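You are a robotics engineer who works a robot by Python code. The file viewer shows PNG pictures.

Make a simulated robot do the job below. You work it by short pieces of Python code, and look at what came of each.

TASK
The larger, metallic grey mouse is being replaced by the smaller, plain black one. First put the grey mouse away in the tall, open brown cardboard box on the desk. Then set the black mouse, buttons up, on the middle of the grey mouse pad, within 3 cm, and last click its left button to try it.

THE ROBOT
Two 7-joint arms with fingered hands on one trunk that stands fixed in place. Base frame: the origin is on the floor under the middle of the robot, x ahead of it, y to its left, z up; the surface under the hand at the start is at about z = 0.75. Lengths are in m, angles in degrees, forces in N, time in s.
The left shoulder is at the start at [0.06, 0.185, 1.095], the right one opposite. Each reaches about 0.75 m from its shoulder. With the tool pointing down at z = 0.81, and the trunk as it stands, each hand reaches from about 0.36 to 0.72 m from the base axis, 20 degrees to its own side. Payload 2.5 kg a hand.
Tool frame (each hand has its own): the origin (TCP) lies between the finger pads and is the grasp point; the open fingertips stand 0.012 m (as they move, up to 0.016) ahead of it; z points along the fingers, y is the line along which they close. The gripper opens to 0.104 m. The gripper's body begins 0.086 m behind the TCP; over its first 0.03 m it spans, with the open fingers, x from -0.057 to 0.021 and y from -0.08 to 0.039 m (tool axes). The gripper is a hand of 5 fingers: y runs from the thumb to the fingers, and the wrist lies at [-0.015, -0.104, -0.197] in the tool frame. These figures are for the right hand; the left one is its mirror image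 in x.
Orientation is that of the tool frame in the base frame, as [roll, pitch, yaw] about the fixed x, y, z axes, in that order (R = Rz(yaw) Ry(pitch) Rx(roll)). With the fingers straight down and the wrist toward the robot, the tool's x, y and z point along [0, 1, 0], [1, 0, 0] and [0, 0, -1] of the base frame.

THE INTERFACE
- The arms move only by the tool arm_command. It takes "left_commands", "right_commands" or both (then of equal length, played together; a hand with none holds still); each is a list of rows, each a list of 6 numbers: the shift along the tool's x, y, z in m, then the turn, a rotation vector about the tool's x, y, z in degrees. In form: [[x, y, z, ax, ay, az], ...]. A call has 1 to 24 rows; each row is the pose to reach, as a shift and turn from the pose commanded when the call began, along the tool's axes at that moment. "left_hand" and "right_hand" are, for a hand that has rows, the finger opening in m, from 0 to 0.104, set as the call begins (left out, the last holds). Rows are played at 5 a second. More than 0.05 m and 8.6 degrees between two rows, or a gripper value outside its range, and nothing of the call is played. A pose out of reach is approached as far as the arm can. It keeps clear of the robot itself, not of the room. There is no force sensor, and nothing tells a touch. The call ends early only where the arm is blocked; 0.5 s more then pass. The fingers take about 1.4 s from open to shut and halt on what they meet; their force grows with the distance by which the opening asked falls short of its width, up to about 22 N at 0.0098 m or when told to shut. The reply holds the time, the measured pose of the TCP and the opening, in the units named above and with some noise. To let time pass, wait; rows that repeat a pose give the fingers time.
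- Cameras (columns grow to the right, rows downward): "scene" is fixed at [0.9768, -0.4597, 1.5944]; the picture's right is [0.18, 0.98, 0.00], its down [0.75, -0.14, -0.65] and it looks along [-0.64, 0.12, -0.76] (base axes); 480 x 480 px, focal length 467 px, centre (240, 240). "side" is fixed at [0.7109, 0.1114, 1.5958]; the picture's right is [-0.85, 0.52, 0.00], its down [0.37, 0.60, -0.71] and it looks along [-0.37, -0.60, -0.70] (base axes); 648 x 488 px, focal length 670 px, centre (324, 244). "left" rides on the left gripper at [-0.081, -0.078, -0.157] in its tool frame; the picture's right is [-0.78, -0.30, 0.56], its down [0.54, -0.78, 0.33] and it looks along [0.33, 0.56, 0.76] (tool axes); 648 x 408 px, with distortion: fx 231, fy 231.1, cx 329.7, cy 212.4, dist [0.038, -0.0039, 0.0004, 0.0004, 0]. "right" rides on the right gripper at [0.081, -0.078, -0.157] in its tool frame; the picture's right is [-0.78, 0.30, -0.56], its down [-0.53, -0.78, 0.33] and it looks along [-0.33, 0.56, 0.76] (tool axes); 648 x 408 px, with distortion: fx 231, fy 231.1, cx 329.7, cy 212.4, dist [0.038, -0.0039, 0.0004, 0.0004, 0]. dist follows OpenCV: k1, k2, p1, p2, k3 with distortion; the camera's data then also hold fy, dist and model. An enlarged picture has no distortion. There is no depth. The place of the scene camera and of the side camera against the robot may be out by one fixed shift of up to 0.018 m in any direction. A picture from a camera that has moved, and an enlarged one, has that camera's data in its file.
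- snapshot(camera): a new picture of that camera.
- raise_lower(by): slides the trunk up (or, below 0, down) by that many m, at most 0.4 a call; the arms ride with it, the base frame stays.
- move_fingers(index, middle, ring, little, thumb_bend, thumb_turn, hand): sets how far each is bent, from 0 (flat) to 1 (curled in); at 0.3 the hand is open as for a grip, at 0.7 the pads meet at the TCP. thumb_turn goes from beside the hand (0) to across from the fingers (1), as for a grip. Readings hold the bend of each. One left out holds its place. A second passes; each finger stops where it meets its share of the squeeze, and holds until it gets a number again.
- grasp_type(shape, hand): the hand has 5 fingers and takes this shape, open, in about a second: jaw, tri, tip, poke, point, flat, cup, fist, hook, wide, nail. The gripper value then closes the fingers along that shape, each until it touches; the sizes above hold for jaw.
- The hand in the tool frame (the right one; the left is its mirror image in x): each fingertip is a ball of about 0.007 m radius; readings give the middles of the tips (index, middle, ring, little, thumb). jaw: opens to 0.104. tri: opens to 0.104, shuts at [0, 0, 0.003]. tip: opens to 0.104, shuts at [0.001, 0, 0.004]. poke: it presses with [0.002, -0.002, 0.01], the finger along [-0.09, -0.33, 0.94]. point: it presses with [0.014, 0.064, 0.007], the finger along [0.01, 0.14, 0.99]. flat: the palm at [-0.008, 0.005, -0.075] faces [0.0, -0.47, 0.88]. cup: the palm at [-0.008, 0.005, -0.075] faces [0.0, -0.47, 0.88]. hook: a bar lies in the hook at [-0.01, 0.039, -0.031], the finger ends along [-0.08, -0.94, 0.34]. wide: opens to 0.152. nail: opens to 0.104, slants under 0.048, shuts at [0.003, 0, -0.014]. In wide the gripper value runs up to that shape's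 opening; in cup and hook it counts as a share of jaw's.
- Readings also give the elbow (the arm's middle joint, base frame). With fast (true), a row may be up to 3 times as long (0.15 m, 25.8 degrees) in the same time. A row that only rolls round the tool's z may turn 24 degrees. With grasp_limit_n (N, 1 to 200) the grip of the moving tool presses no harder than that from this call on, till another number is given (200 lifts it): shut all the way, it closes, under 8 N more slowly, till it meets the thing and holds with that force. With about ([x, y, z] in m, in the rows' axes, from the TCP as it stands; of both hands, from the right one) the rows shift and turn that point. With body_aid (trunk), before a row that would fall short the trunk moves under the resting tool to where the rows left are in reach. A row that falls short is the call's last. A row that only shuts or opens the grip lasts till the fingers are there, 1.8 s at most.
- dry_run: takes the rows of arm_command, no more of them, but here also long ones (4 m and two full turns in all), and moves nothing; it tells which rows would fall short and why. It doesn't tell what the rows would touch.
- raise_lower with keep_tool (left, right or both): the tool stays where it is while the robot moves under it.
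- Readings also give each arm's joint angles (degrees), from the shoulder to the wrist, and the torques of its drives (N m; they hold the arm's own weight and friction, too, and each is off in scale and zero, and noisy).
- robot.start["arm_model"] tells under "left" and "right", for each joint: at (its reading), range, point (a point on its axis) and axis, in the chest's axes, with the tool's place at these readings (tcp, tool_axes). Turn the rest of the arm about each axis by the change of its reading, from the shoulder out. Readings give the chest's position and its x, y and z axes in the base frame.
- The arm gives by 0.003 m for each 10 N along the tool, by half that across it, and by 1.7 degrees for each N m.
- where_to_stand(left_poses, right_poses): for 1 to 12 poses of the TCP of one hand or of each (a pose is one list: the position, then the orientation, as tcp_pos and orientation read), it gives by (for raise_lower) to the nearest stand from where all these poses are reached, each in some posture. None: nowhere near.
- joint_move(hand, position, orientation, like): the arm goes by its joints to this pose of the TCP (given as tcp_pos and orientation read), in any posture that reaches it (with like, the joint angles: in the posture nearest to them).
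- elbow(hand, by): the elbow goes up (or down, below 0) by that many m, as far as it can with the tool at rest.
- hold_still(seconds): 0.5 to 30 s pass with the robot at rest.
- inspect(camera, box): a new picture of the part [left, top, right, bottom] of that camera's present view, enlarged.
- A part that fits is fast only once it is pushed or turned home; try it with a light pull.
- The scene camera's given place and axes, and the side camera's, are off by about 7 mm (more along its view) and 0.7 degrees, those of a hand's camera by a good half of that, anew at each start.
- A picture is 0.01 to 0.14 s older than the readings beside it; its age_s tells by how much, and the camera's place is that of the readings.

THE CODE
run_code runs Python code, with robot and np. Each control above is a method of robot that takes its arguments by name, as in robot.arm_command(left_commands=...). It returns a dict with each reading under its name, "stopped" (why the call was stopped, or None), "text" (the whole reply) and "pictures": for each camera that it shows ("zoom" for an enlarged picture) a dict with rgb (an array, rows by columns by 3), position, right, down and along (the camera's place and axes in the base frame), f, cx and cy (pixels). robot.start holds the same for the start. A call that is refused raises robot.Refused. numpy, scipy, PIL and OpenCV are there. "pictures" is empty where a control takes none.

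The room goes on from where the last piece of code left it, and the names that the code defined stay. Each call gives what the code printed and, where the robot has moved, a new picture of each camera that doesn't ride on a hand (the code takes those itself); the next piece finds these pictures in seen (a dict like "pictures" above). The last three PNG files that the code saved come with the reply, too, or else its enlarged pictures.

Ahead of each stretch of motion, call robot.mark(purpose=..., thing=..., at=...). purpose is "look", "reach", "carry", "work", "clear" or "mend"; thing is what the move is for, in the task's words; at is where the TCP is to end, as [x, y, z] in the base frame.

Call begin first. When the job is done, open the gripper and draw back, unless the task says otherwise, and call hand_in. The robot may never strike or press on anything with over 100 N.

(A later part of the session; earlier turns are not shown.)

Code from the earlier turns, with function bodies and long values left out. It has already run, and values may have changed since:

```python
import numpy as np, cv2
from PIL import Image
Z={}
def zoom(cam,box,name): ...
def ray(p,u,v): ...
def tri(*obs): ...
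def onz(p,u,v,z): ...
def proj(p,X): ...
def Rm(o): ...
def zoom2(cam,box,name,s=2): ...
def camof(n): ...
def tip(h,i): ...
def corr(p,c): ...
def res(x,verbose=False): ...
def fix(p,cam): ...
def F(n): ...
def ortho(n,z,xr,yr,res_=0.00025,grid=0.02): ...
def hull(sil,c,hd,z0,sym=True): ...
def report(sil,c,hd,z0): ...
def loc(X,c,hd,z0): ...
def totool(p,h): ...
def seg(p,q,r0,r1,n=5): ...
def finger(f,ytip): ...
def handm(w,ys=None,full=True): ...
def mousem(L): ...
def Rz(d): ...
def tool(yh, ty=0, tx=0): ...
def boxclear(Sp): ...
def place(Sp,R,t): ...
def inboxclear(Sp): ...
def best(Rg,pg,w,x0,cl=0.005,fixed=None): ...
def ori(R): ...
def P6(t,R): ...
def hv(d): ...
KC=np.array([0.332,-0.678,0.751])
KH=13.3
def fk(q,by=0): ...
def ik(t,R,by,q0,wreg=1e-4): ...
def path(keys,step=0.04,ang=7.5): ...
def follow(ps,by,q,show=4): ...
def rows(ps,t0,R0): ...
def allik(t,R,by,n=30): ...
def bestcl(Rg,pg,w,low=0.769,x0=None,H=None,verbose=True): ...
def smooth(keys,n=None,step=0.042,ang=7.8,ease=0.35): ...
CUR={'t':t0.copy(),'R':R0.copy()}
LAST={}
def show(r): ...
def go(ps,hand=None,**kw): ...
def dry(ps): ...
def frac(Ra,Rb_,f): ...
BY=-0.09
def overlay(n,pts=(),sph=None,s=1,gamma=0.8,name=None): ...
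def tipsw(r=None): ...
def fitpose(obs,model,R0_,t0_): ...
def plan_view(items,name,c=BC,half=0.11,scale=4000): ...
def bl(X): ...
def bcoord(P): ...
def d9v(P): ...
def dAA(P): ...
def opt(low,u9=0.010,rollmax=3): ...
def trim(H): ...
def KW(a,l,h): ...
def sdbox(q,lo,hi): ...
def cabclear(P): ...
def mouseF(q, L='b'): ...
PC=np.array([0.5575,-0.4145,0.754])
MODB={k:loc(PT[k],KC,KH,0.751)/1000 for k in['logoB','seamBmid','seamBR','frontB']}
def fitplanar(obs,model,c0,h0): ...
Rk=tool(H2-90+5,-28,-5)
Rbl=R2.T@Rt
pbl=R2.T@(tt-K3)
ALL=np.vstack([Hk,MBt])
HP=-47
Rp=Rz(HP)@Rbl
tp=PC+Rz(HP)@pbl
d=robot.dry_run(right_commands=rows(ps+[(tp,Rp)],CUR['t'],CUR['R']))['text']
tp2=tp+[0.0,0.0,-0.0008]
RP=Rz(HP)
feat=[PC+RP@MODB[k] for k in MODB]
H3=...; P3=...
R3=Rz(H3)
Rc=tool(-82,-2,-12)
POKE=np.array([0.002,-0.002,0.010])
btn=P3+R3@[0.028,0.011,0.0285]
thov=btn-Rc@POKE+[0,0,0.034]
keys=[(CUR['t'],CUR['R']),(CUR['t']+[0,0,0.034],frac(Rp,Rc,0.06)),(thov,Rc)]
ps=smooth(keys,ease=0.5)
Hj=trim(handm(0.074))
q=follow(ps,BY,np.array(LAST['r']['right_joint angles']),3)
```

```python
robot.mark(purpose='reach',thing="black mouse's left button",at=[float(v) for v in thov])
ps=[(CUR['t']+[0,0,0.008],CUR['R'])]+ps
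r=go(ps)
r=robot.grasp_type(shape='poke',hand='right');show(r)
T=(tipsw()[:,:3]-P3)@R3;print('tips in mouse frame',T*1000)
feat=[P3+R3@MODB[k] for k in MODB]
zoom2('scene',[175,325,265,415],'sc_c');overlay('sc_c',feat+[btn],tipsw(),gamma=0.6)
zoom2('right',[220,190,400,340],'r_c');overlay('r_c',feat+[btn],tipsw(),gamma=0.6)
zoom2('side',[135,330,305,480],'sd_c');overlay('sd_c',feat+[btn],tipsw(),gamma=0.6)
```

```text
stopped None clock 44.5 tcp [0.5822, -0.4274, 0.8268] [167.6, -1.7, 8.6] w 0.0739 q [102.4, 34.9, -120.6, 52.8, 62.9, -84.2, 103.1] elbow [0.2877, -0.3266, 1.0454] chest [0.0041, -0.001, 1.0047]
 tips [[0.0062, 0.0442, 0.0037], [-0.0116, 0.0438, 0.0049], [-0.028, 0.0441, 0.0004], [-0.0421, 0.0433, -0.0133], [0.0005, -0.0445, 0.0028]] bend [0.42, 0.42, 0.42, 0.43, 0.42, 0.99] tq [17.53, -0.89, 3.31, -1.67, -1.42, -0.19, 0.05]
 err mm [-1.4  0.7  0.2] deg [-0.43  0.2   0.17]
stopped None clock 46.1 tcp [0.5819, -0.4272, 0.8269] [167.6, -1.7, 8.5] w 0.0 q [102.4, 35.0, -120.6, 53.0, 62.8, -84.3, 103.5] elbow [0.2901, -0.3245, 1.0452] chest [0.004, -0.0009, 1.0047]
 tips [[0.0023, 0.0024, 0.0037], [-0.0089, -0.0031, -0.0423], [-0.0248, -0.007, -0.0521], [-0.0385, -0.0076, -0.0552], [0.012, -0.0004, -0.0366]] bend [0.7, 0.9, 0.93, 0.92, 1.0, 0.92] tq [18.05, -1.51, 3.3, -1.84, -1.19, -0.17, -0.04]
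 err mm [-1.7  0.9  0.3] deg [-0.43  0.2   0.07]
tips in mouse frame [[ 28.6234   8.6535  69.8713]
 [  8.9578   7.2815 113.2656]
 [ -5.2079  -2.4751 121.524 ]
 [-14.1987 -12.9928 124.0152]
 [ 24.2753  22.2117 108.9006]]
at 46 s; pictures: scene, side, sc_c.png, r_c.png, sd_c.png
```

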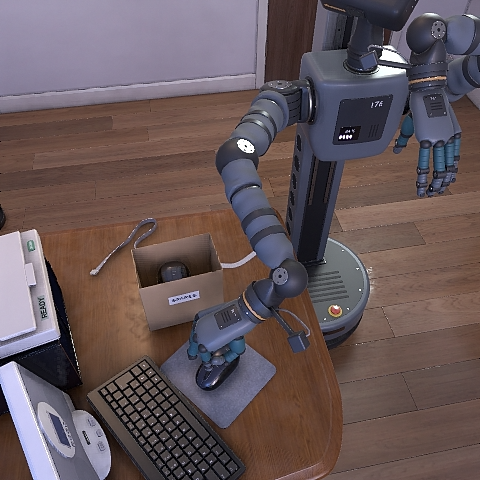

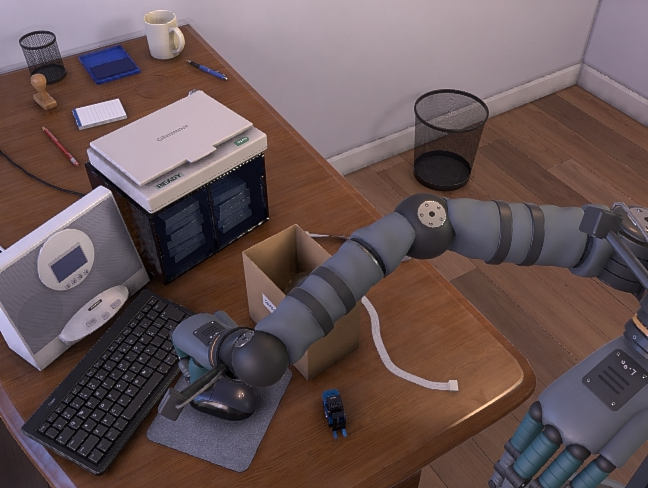

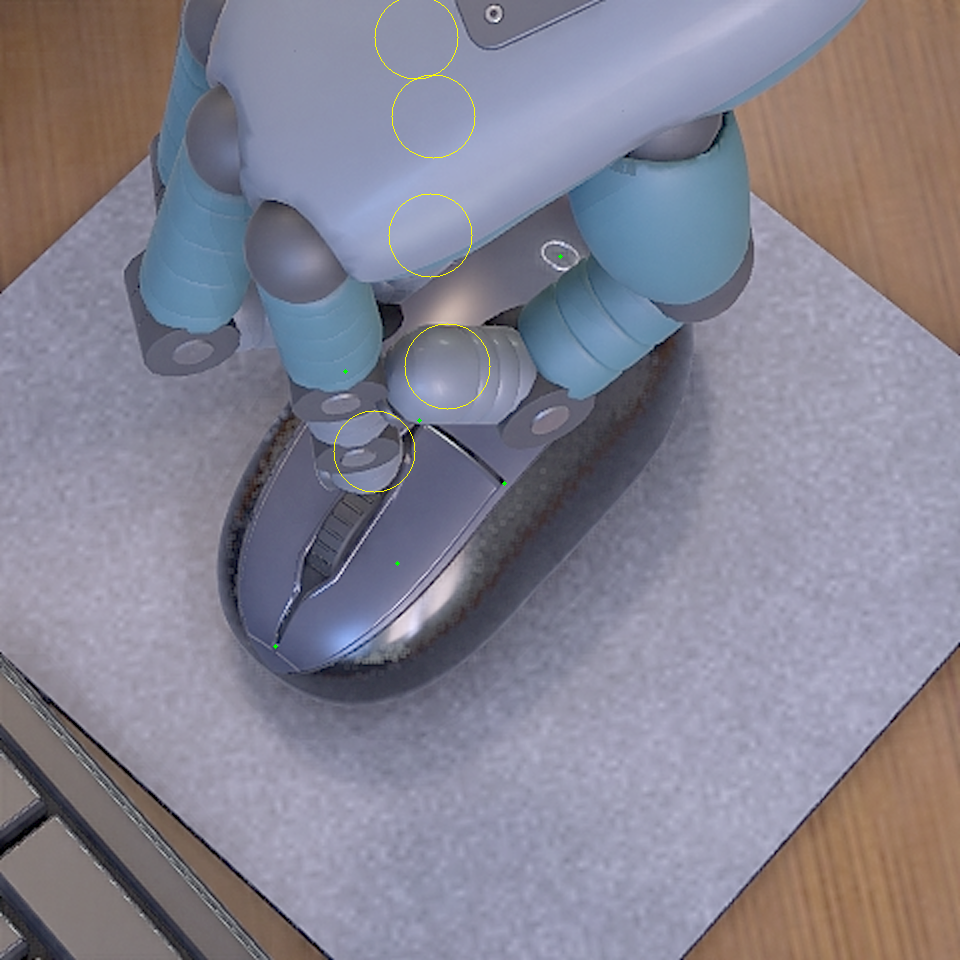

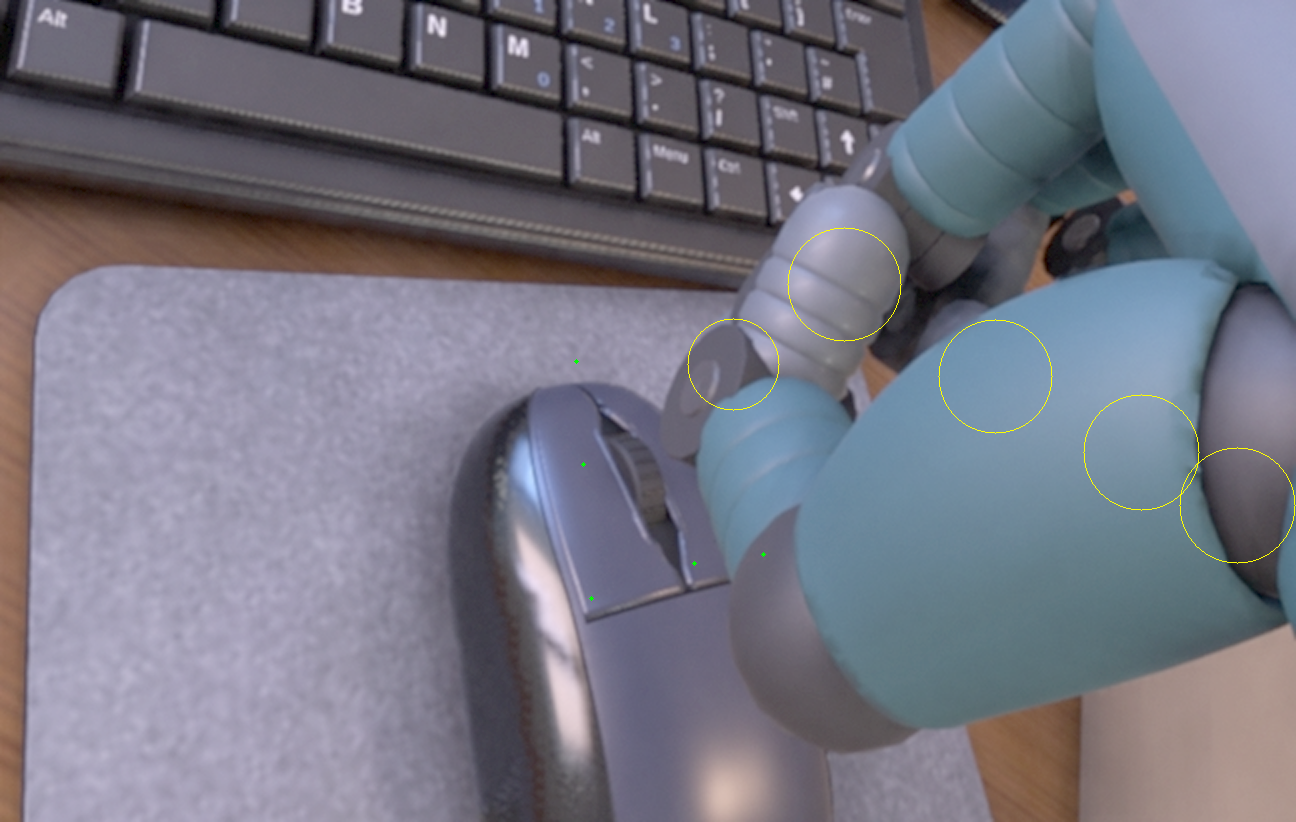

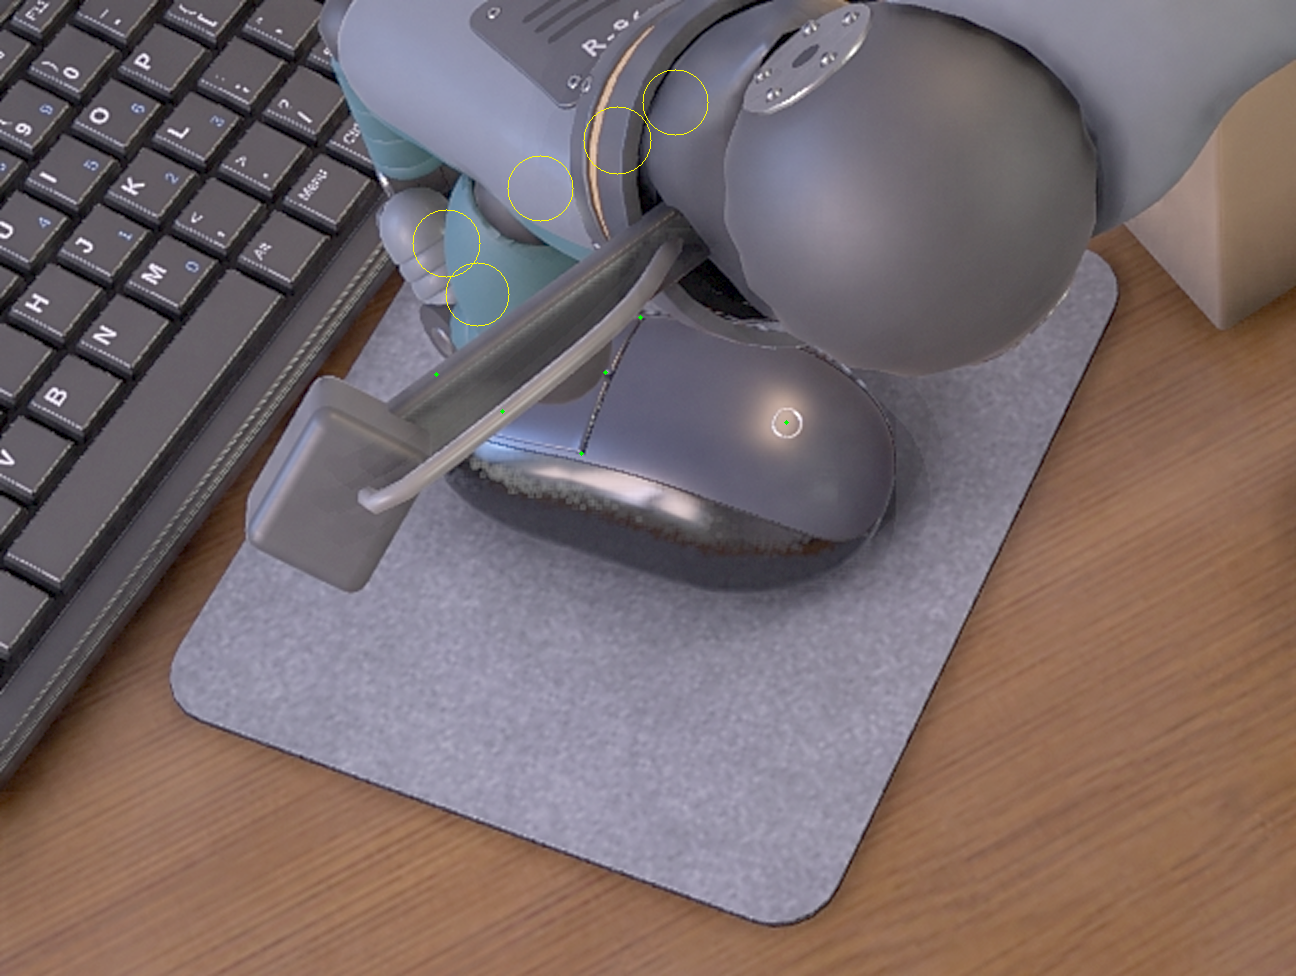

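```python
im=(255*(Z['sd_blk']['rgb']/255.)**0.55).astype('u1')[140:340,110:330]
im=cv2.resize(im,None,fx=4,fy=4,interpolation=cv2.INTER_CUBIC)
cols=[(255,0,0),(0,255,0),(255,255,0),(0,255,255),(255,0,255)]
a,b=F('sc_blk2'),F('sd_blk')
for c,(u,v) in zip(cols,[(349,610),(385,668),(464,630),(509,630),(428,500)]):
    for h in range(22,37,2):
        X=onz(a,u,v,0.751+h/1000);uv=(proj(b,X)-[110,140])*4
        cv2.circle(im,tuple(np.round(uv).astype(int)),4 if h==30 else 2,c,-1)
    print(c,[tuple(loc(onz(a,u,v,0.751+h/1000),KC,KH,0.751)) for h in(26,30)])
Image.fromarray(im).save('epi.png')
```

```text
(255, 0, 0) [(np.float64(26.3), np.float64(-17.9), np.float64(26.0)), (np.float64(29.4), np.float64(-17.4), np.float64(30.0))]
(0, 255, 0) [(np.float64(38.2), np.float64(-15.1), np.float64(26.0)), (np.float64(41.3), np.float64(-14.7), np.float64(30.0))]
(255, 255, 0) [(np.float64(36.3), np.float64(-3.6), np.float64(26.0)), (np.float64(39.4), np.float64(-3.2), np.float64(30.0))]
(0, 255, 255) [(np.float64(38.9), np.float64(2.3), np.float64(26.0)), (np.float64(41.9), np.float64(2.6), np.float64(30.0))]
(255, 0, 255) [(np.float64(11.8), np.float64(-3.8), np.float64(26.0)), (np.float64(15.0), np.float64(-3.4), np.float64(30.0))]
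at 46 s; pictures: epi.png
```

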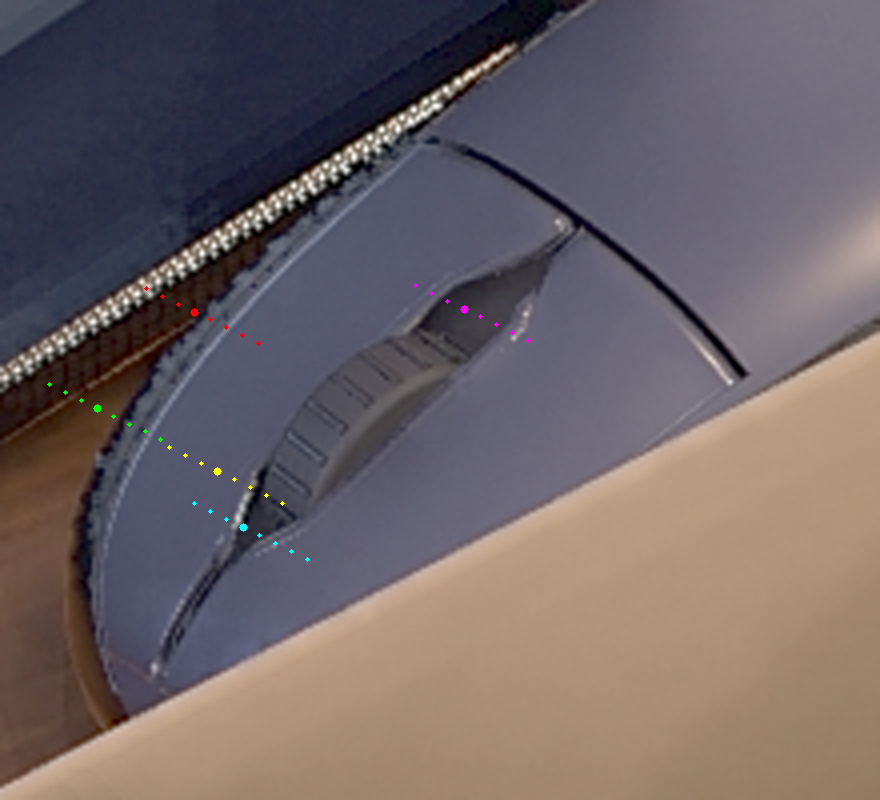

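```python
def grab(tag):
    zoom2('scene',[192,362,232,402],'sc_'+tag);zoom2('right',[250,240,350,330],'r_'+tag)
grab('c0')
ball=np.array([0.5820,-0.4273,0.8269])+Rm(LAST['r']['right_orientation'])@np.array(LAST['r']['right_fingertips'][0])
tcon=CUR['t']+(P3+R3@[0.0303,0.013,0.0355]-ball)
tpress=tcon-[0,0,0.0028]
robot.mark(purpose='work',thing="black mouse's left button",at=[float(v) for v in tpress])
ps=[((CUR['t']+tcon)/2*[1,1,0]+[0,0,tcon[2]+0.026],Rc)]+[(tcon+[0,0,dz],Rc) for dz in(0.015,0.007,0.0025,-0.0005,-0.0028)]
r=go(ps)
print('ball',((tipsw()[0,:3]-P3)@R3)*1000)
grab('c1')
g=lambda n:(255*(Z[n]['rgb']/255.)**0.6).astype('u1')
Image.fromarray(np.hstack([g('sc_c0'),g('sc_c1')])).save('cmp.png')
Image.fromarray(g('r_c0')).save('r_c0.png');Image.fromarray(g('r_c1')).save('r_c1.png')
```

```text
stopped None clock 47.8 tcp [0.5869, -0.4275, 0.7894] [167.7, -1.8, 8.6] w 0.0 q [96.6, 32.7, -121.1, 49.0, 62.5, -80.2, 106.1] elbow [0.2945, -0.3178, 1.0269] chest [0.0046, -0.0025, 1.0105]
 tips [[0.0027, 0.0014, 0.0022], [-0.0086, -0.004, -0.0467], [-0.0257, -0.0066, -0.0554], [-0.0373, -0.0086, -0.0624], [0.0064, -0.0027, -0.041]] bend [0.71, 0.93, 0.95, 0.96, 1.0, 1.0] tq [18.84, -1.01, 2.91, -1.87, -1.19, -0.3, 0.05]
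 err mm [-0.9 -1.3 -0.1] deg [-0.31  0.11  0.17]
ball [31.4501 13.1093 33.6345]
at 48 s; pictures: scene, side, cmp.png, r_c0.png, r_c1.png
```

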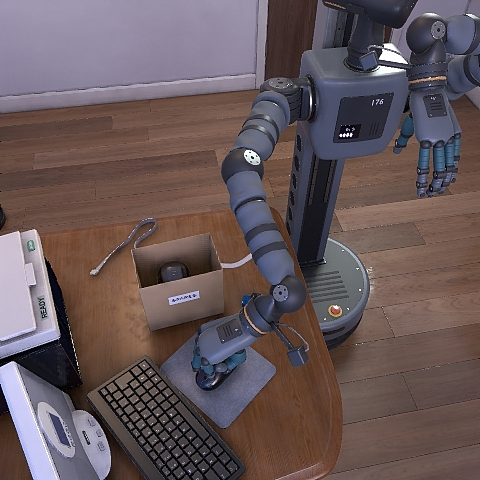

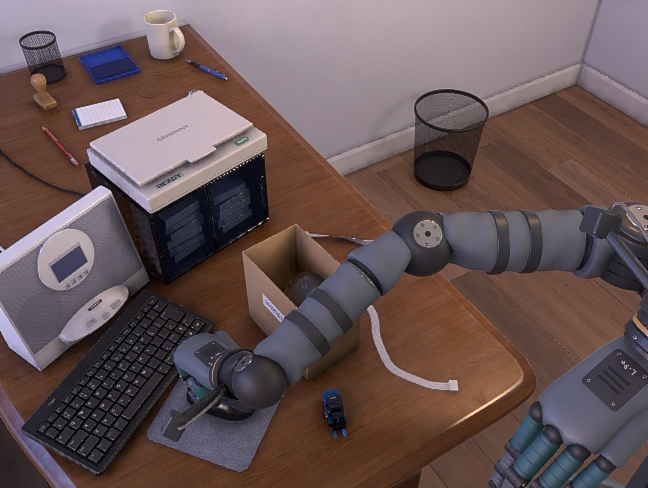

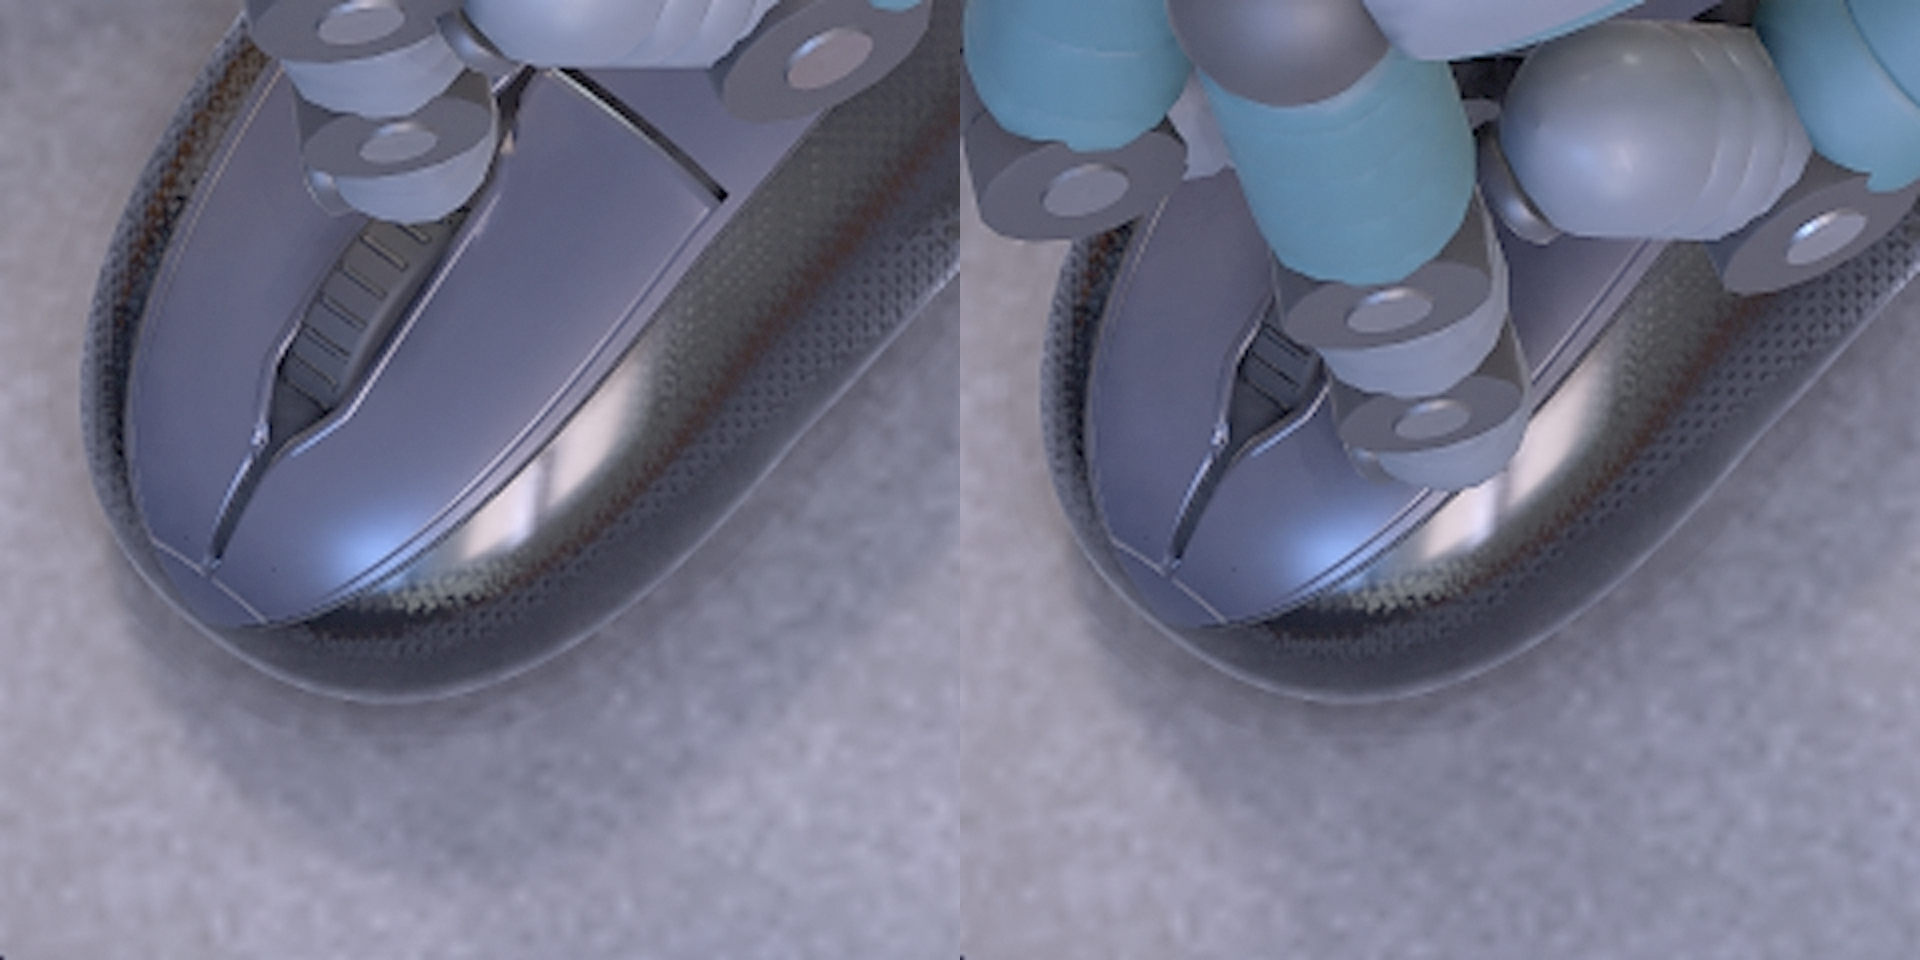

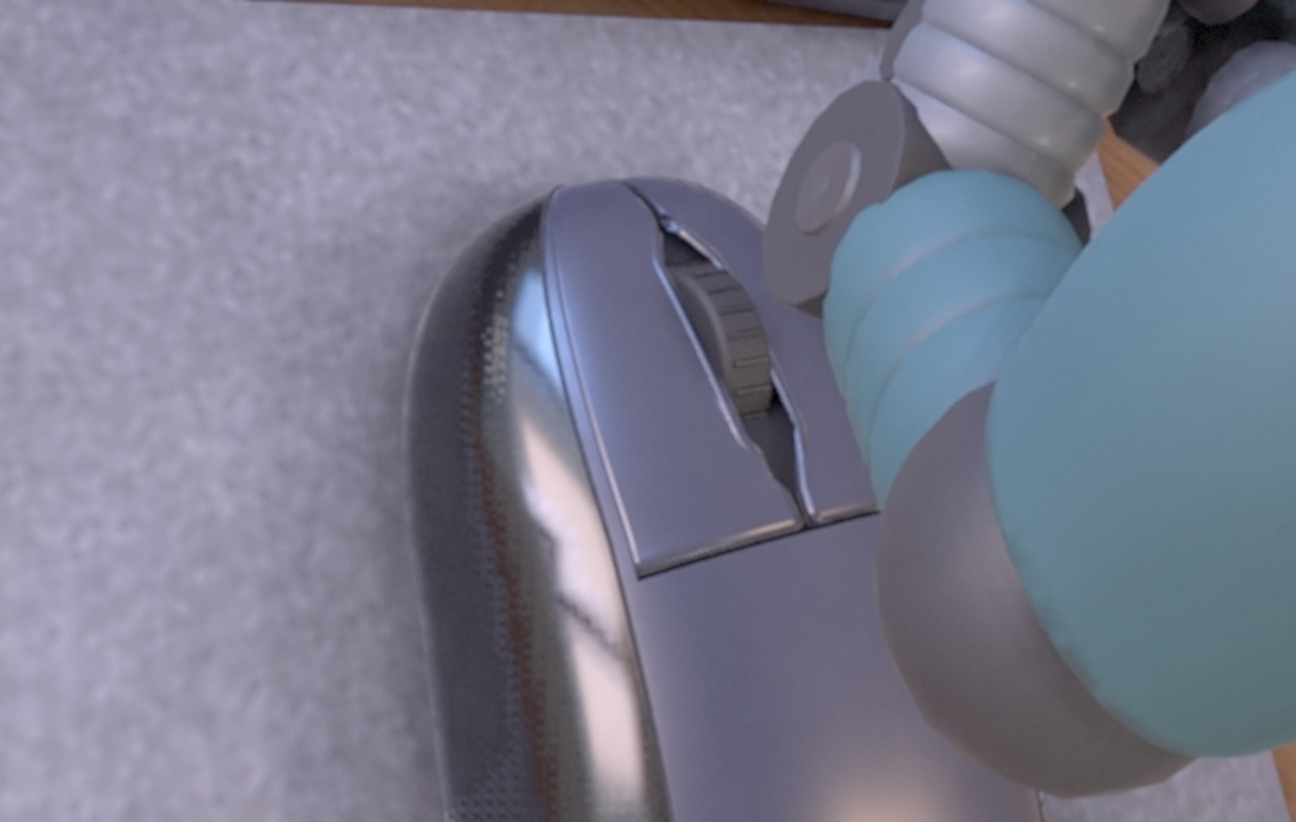

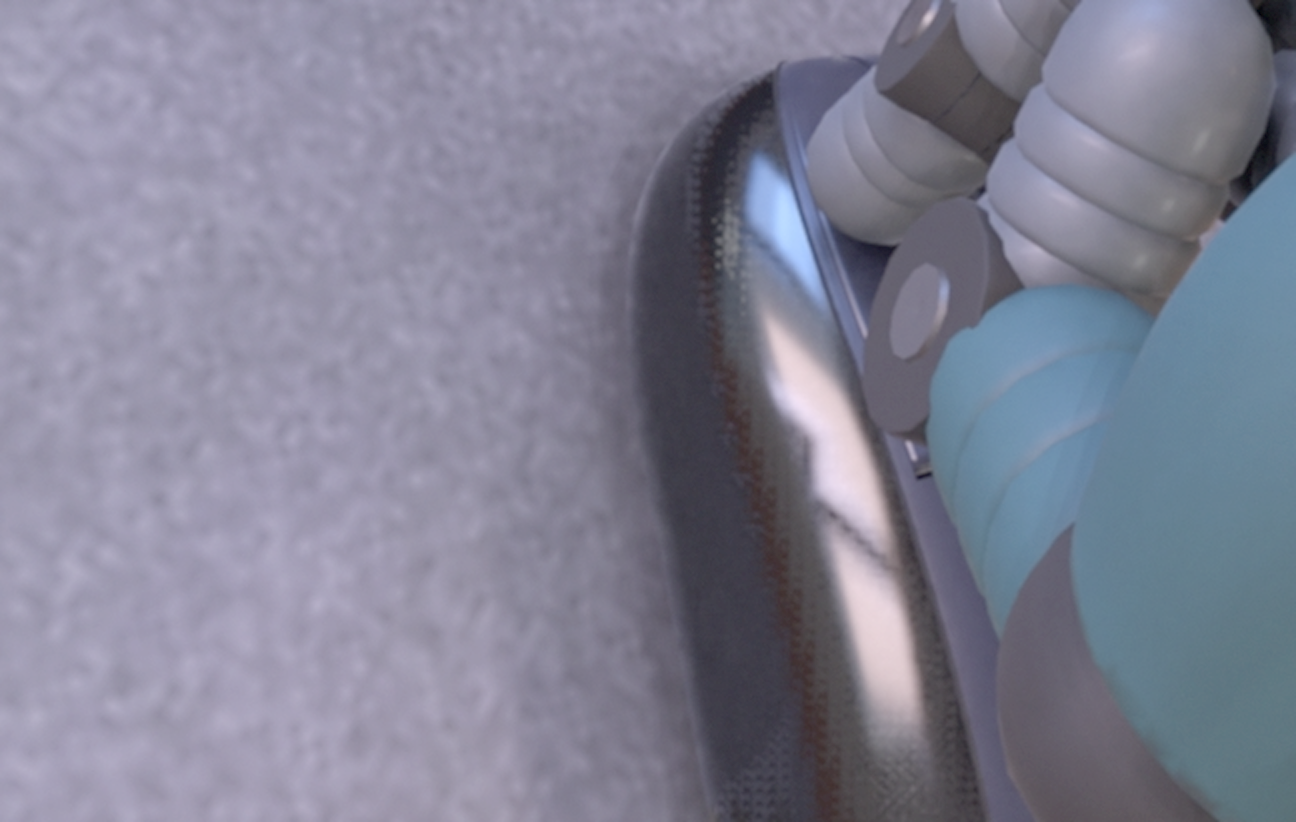

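```python
A_,B_=Z['sc_c0']['rgb'].astype('f4').mean(2),Z['sc_c1']['rgb'].astype('f4').mean(2)
def shift(box):
    x0,y0,x1,y1=box;t=A_[y0:y1,x0:x1];s=B_[y0-12:y1+12,x0-12:x1+12]
    m=cv2.matchTemplate(s,t,cv2.TM_CCOEFF_NORMED);j,i=np.unravel_index(m.argmax(),m.shape)
    f=lambda a,b,c:0.5*(a-c)/(a-2*b+c)
    return round(i-12+f(*m[j,i-1:i+2]),2),round(j-12+f(*m[j-1:j+2,i]),2),round(float(m.max()),3)
print('mm per px',0.9/Z['sc_c0']['f']*1000)
for n,b in dict(leftslot=(275,400,355,470),leftfront=(215,570,300,625),leftedge=(300,540,420,610),rightslot=(245,340,285,450),rightfront=(125,500,200,570),body=(250,650,500,720),pad=(600,750,850,900)).items(): print(n,shift(b))
d=np.clip(128+4*(B_/B_[750:900,600:850].mean()-A_/A_[750:900,600:850].mean())*A_[750:900,600:850].mean(),0,255).astype('u1');Image.fromarray(d).save('diff.png')
zoom2('right',[300,235,370,305],'r_c2');overlay('r_c2',feat,tipsw()[:1],gamma=0.6)
zoom2('side',[170,365,250,425],'sd_c2');overlay('sd_c2',feat,tipsw()[:1],gamma=0.6)
```

```text
mm per px 0.08024680350232716
leftslot (np.float64(0.14), np.float64(0.16), 0.982)
leftfront (np.float64(0.06), np.float64(-0.01), 0.989)
leftedge (np.float64(-0.01), np.float64(0.01), 0.999)
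rightslot (np.float64(-0.05), np.float64(-0.02), 0.99)
rightfront (np.float64(0.08), np.float64(-0.05), 0.985)
body (np.float64(-0.01), np.float64(-0.02), 0.997)
pad (np.float64(-0.2), np.float64(0.12), 0.881)
at 48 s; pictures: diff.png, r_c2.png, sd_c2.png
```

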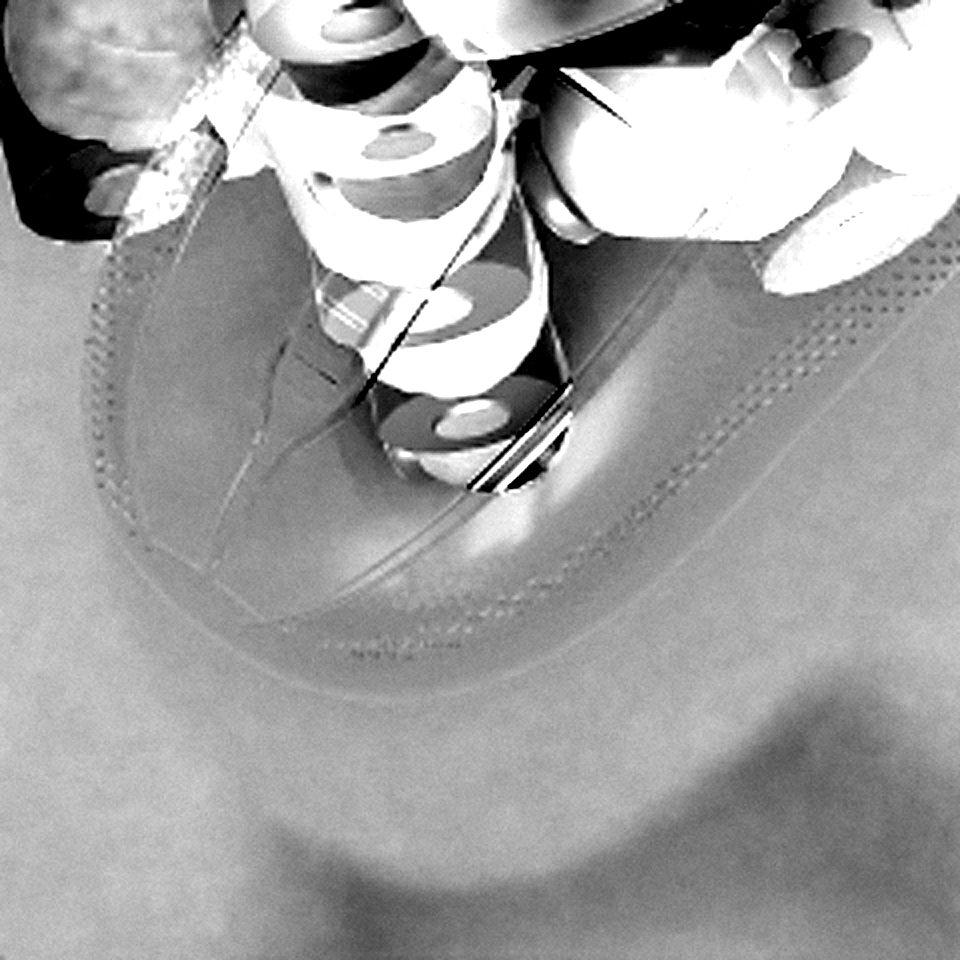

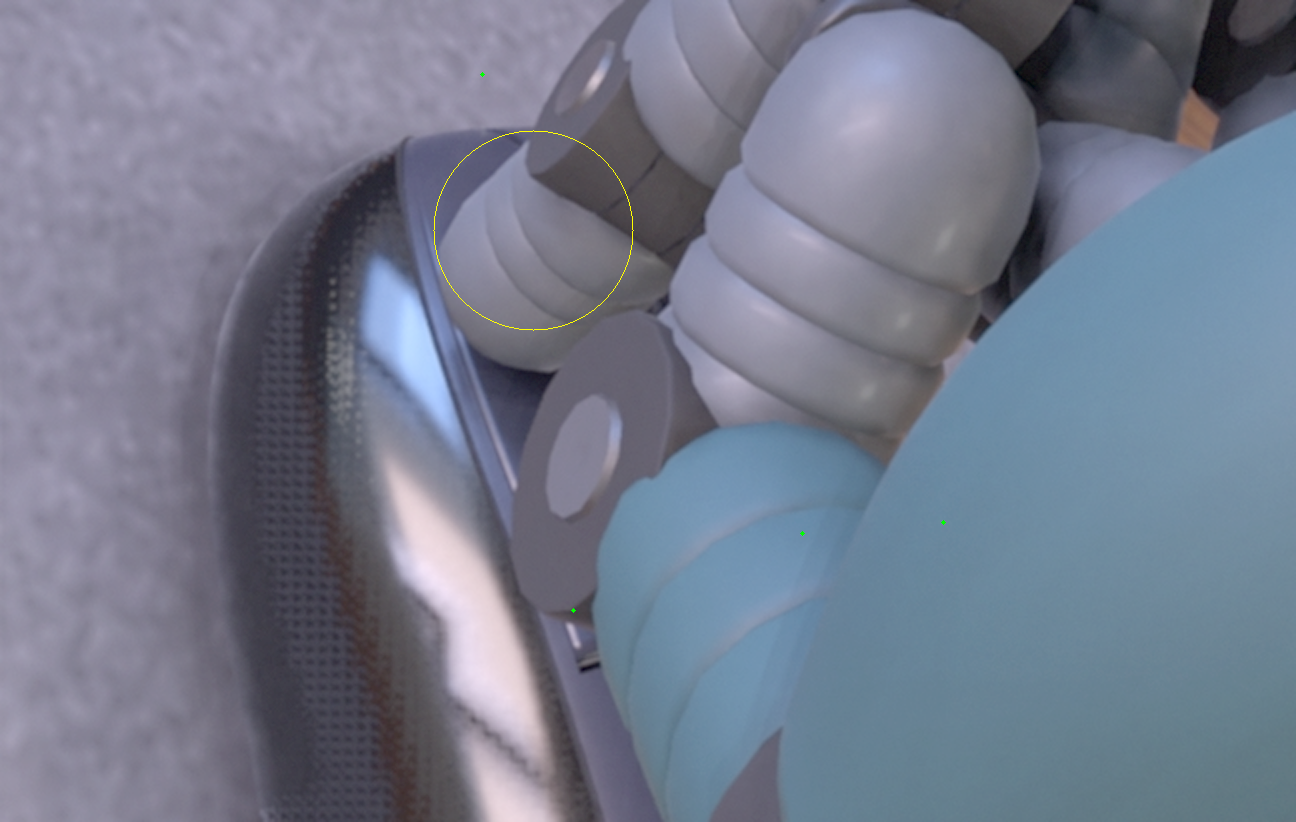

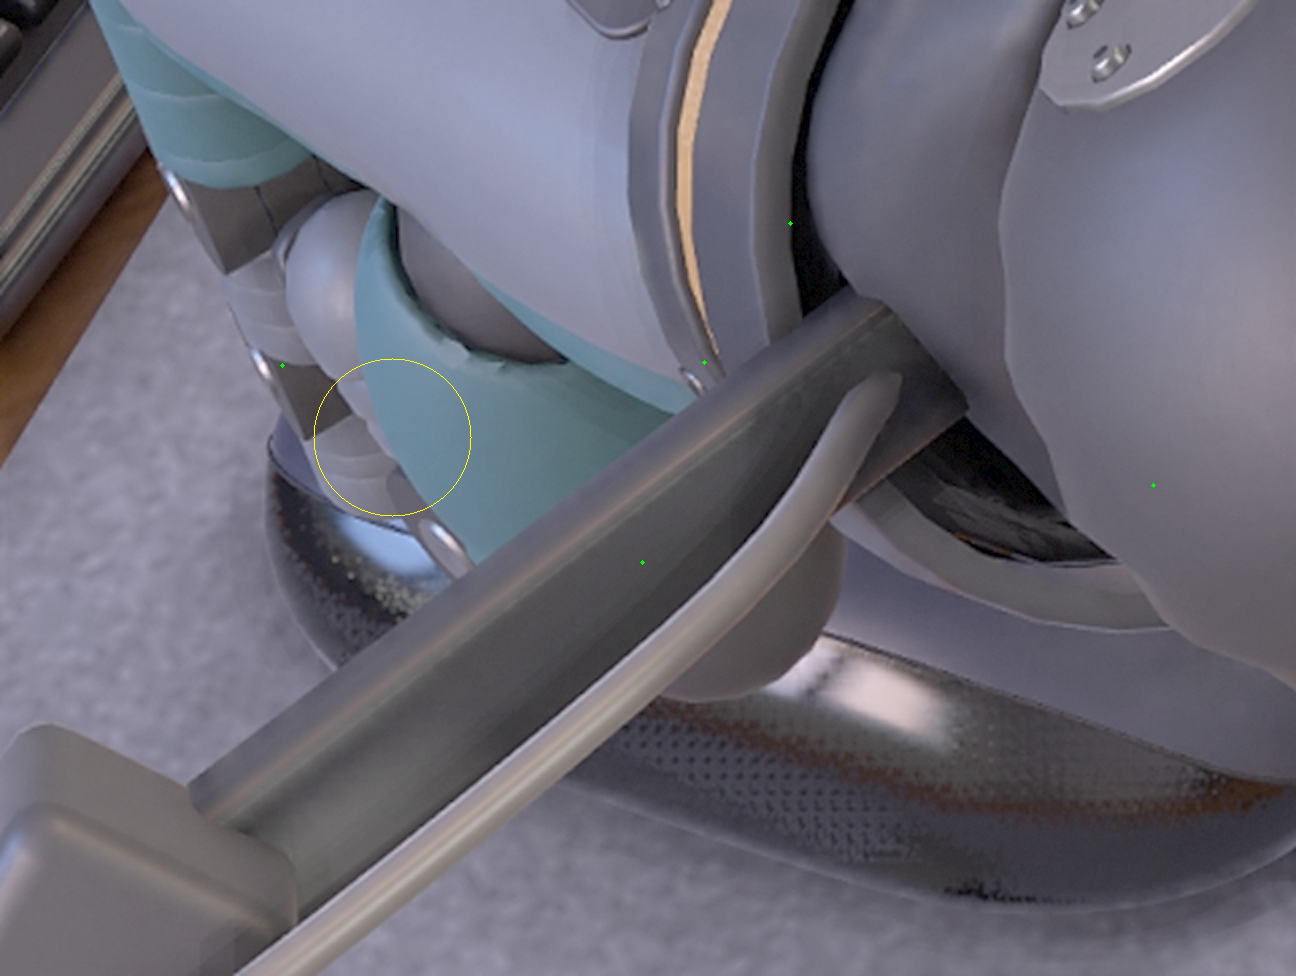

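```python
r=go([(CUR['t']-[0,0,0.001],Rc),(CUR['t']-[0,0,0.002],Rc)])
print('ball',((tipsw()[0,:3]-P3)@R3)*1000)
BOXES=dict(leftslot=(275,400,345,470),leftfront=(215,570,300,625),leftedge=(300,540,420,610),rightslot=(245,340,285,450),rightfront=(125,500,200,570),body=(250,650,500,720))
def check(tag):
    global B_
    grab(tag);B_=Z['sc_'+tag]['rgb'].astype('f4').mean(2)
    for n,b in BOXES.items():
        try: print(n,[float(v) for v in shift(b)])
        except Exception as e: print(n,'off')
    Image.fromarray(np.hstack([g('sc_c0'),g('sc_'+tag)])).save('cmp.png');Image.fromarray(g('r_'+tag)).save('r_c1.png')
check('c3')
```

```text
stopped None clock 48.5 tcp [0.5868, -0.4259, 0.7886] [167.6, -1.8, 8.6] w 0.0 q [96.5, 32.8, -121.1, 49.2, 62.4, -80.1, 106.3] elbow [0.2946, -0.3162, 1.0274] chest [0.0047, -0.0025, 1.0103]
 tips [[0.0027, 0.0014, 0.0022], [-0.0086, -0.004, -0.0467], [-0.0257, -0.0066, -0.0554], [-0.0373, -0.0086, -0.0624], [0.0064, -0.0027, -0.041]] bend [0.71, 0.93, 0.95, 0.96, 1.0, 1.0] tq [17.09, -0.18, 2.92, -1.7, -1.17, -0.22, 0.02]
 err mm [-1.   0.3  1.1] deg [-0.41  0.1   0.17]
ball [30.2293 14.1434 32.8377]
leftslot [0.33, 0.23, 0.987]
leftfront [0.0, 0.05, 0.987]
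leftedge [0.09, 0.08, 0.999]
rightslot [-0.05, -0.03, 0.988]
rightfront [-0.07, 0.07, 0.986]
body [-0.09, -0.01, 0.997]
at 48 s; pictures: scene, side, r_c3.png, cmp.png, r_c1.png
```

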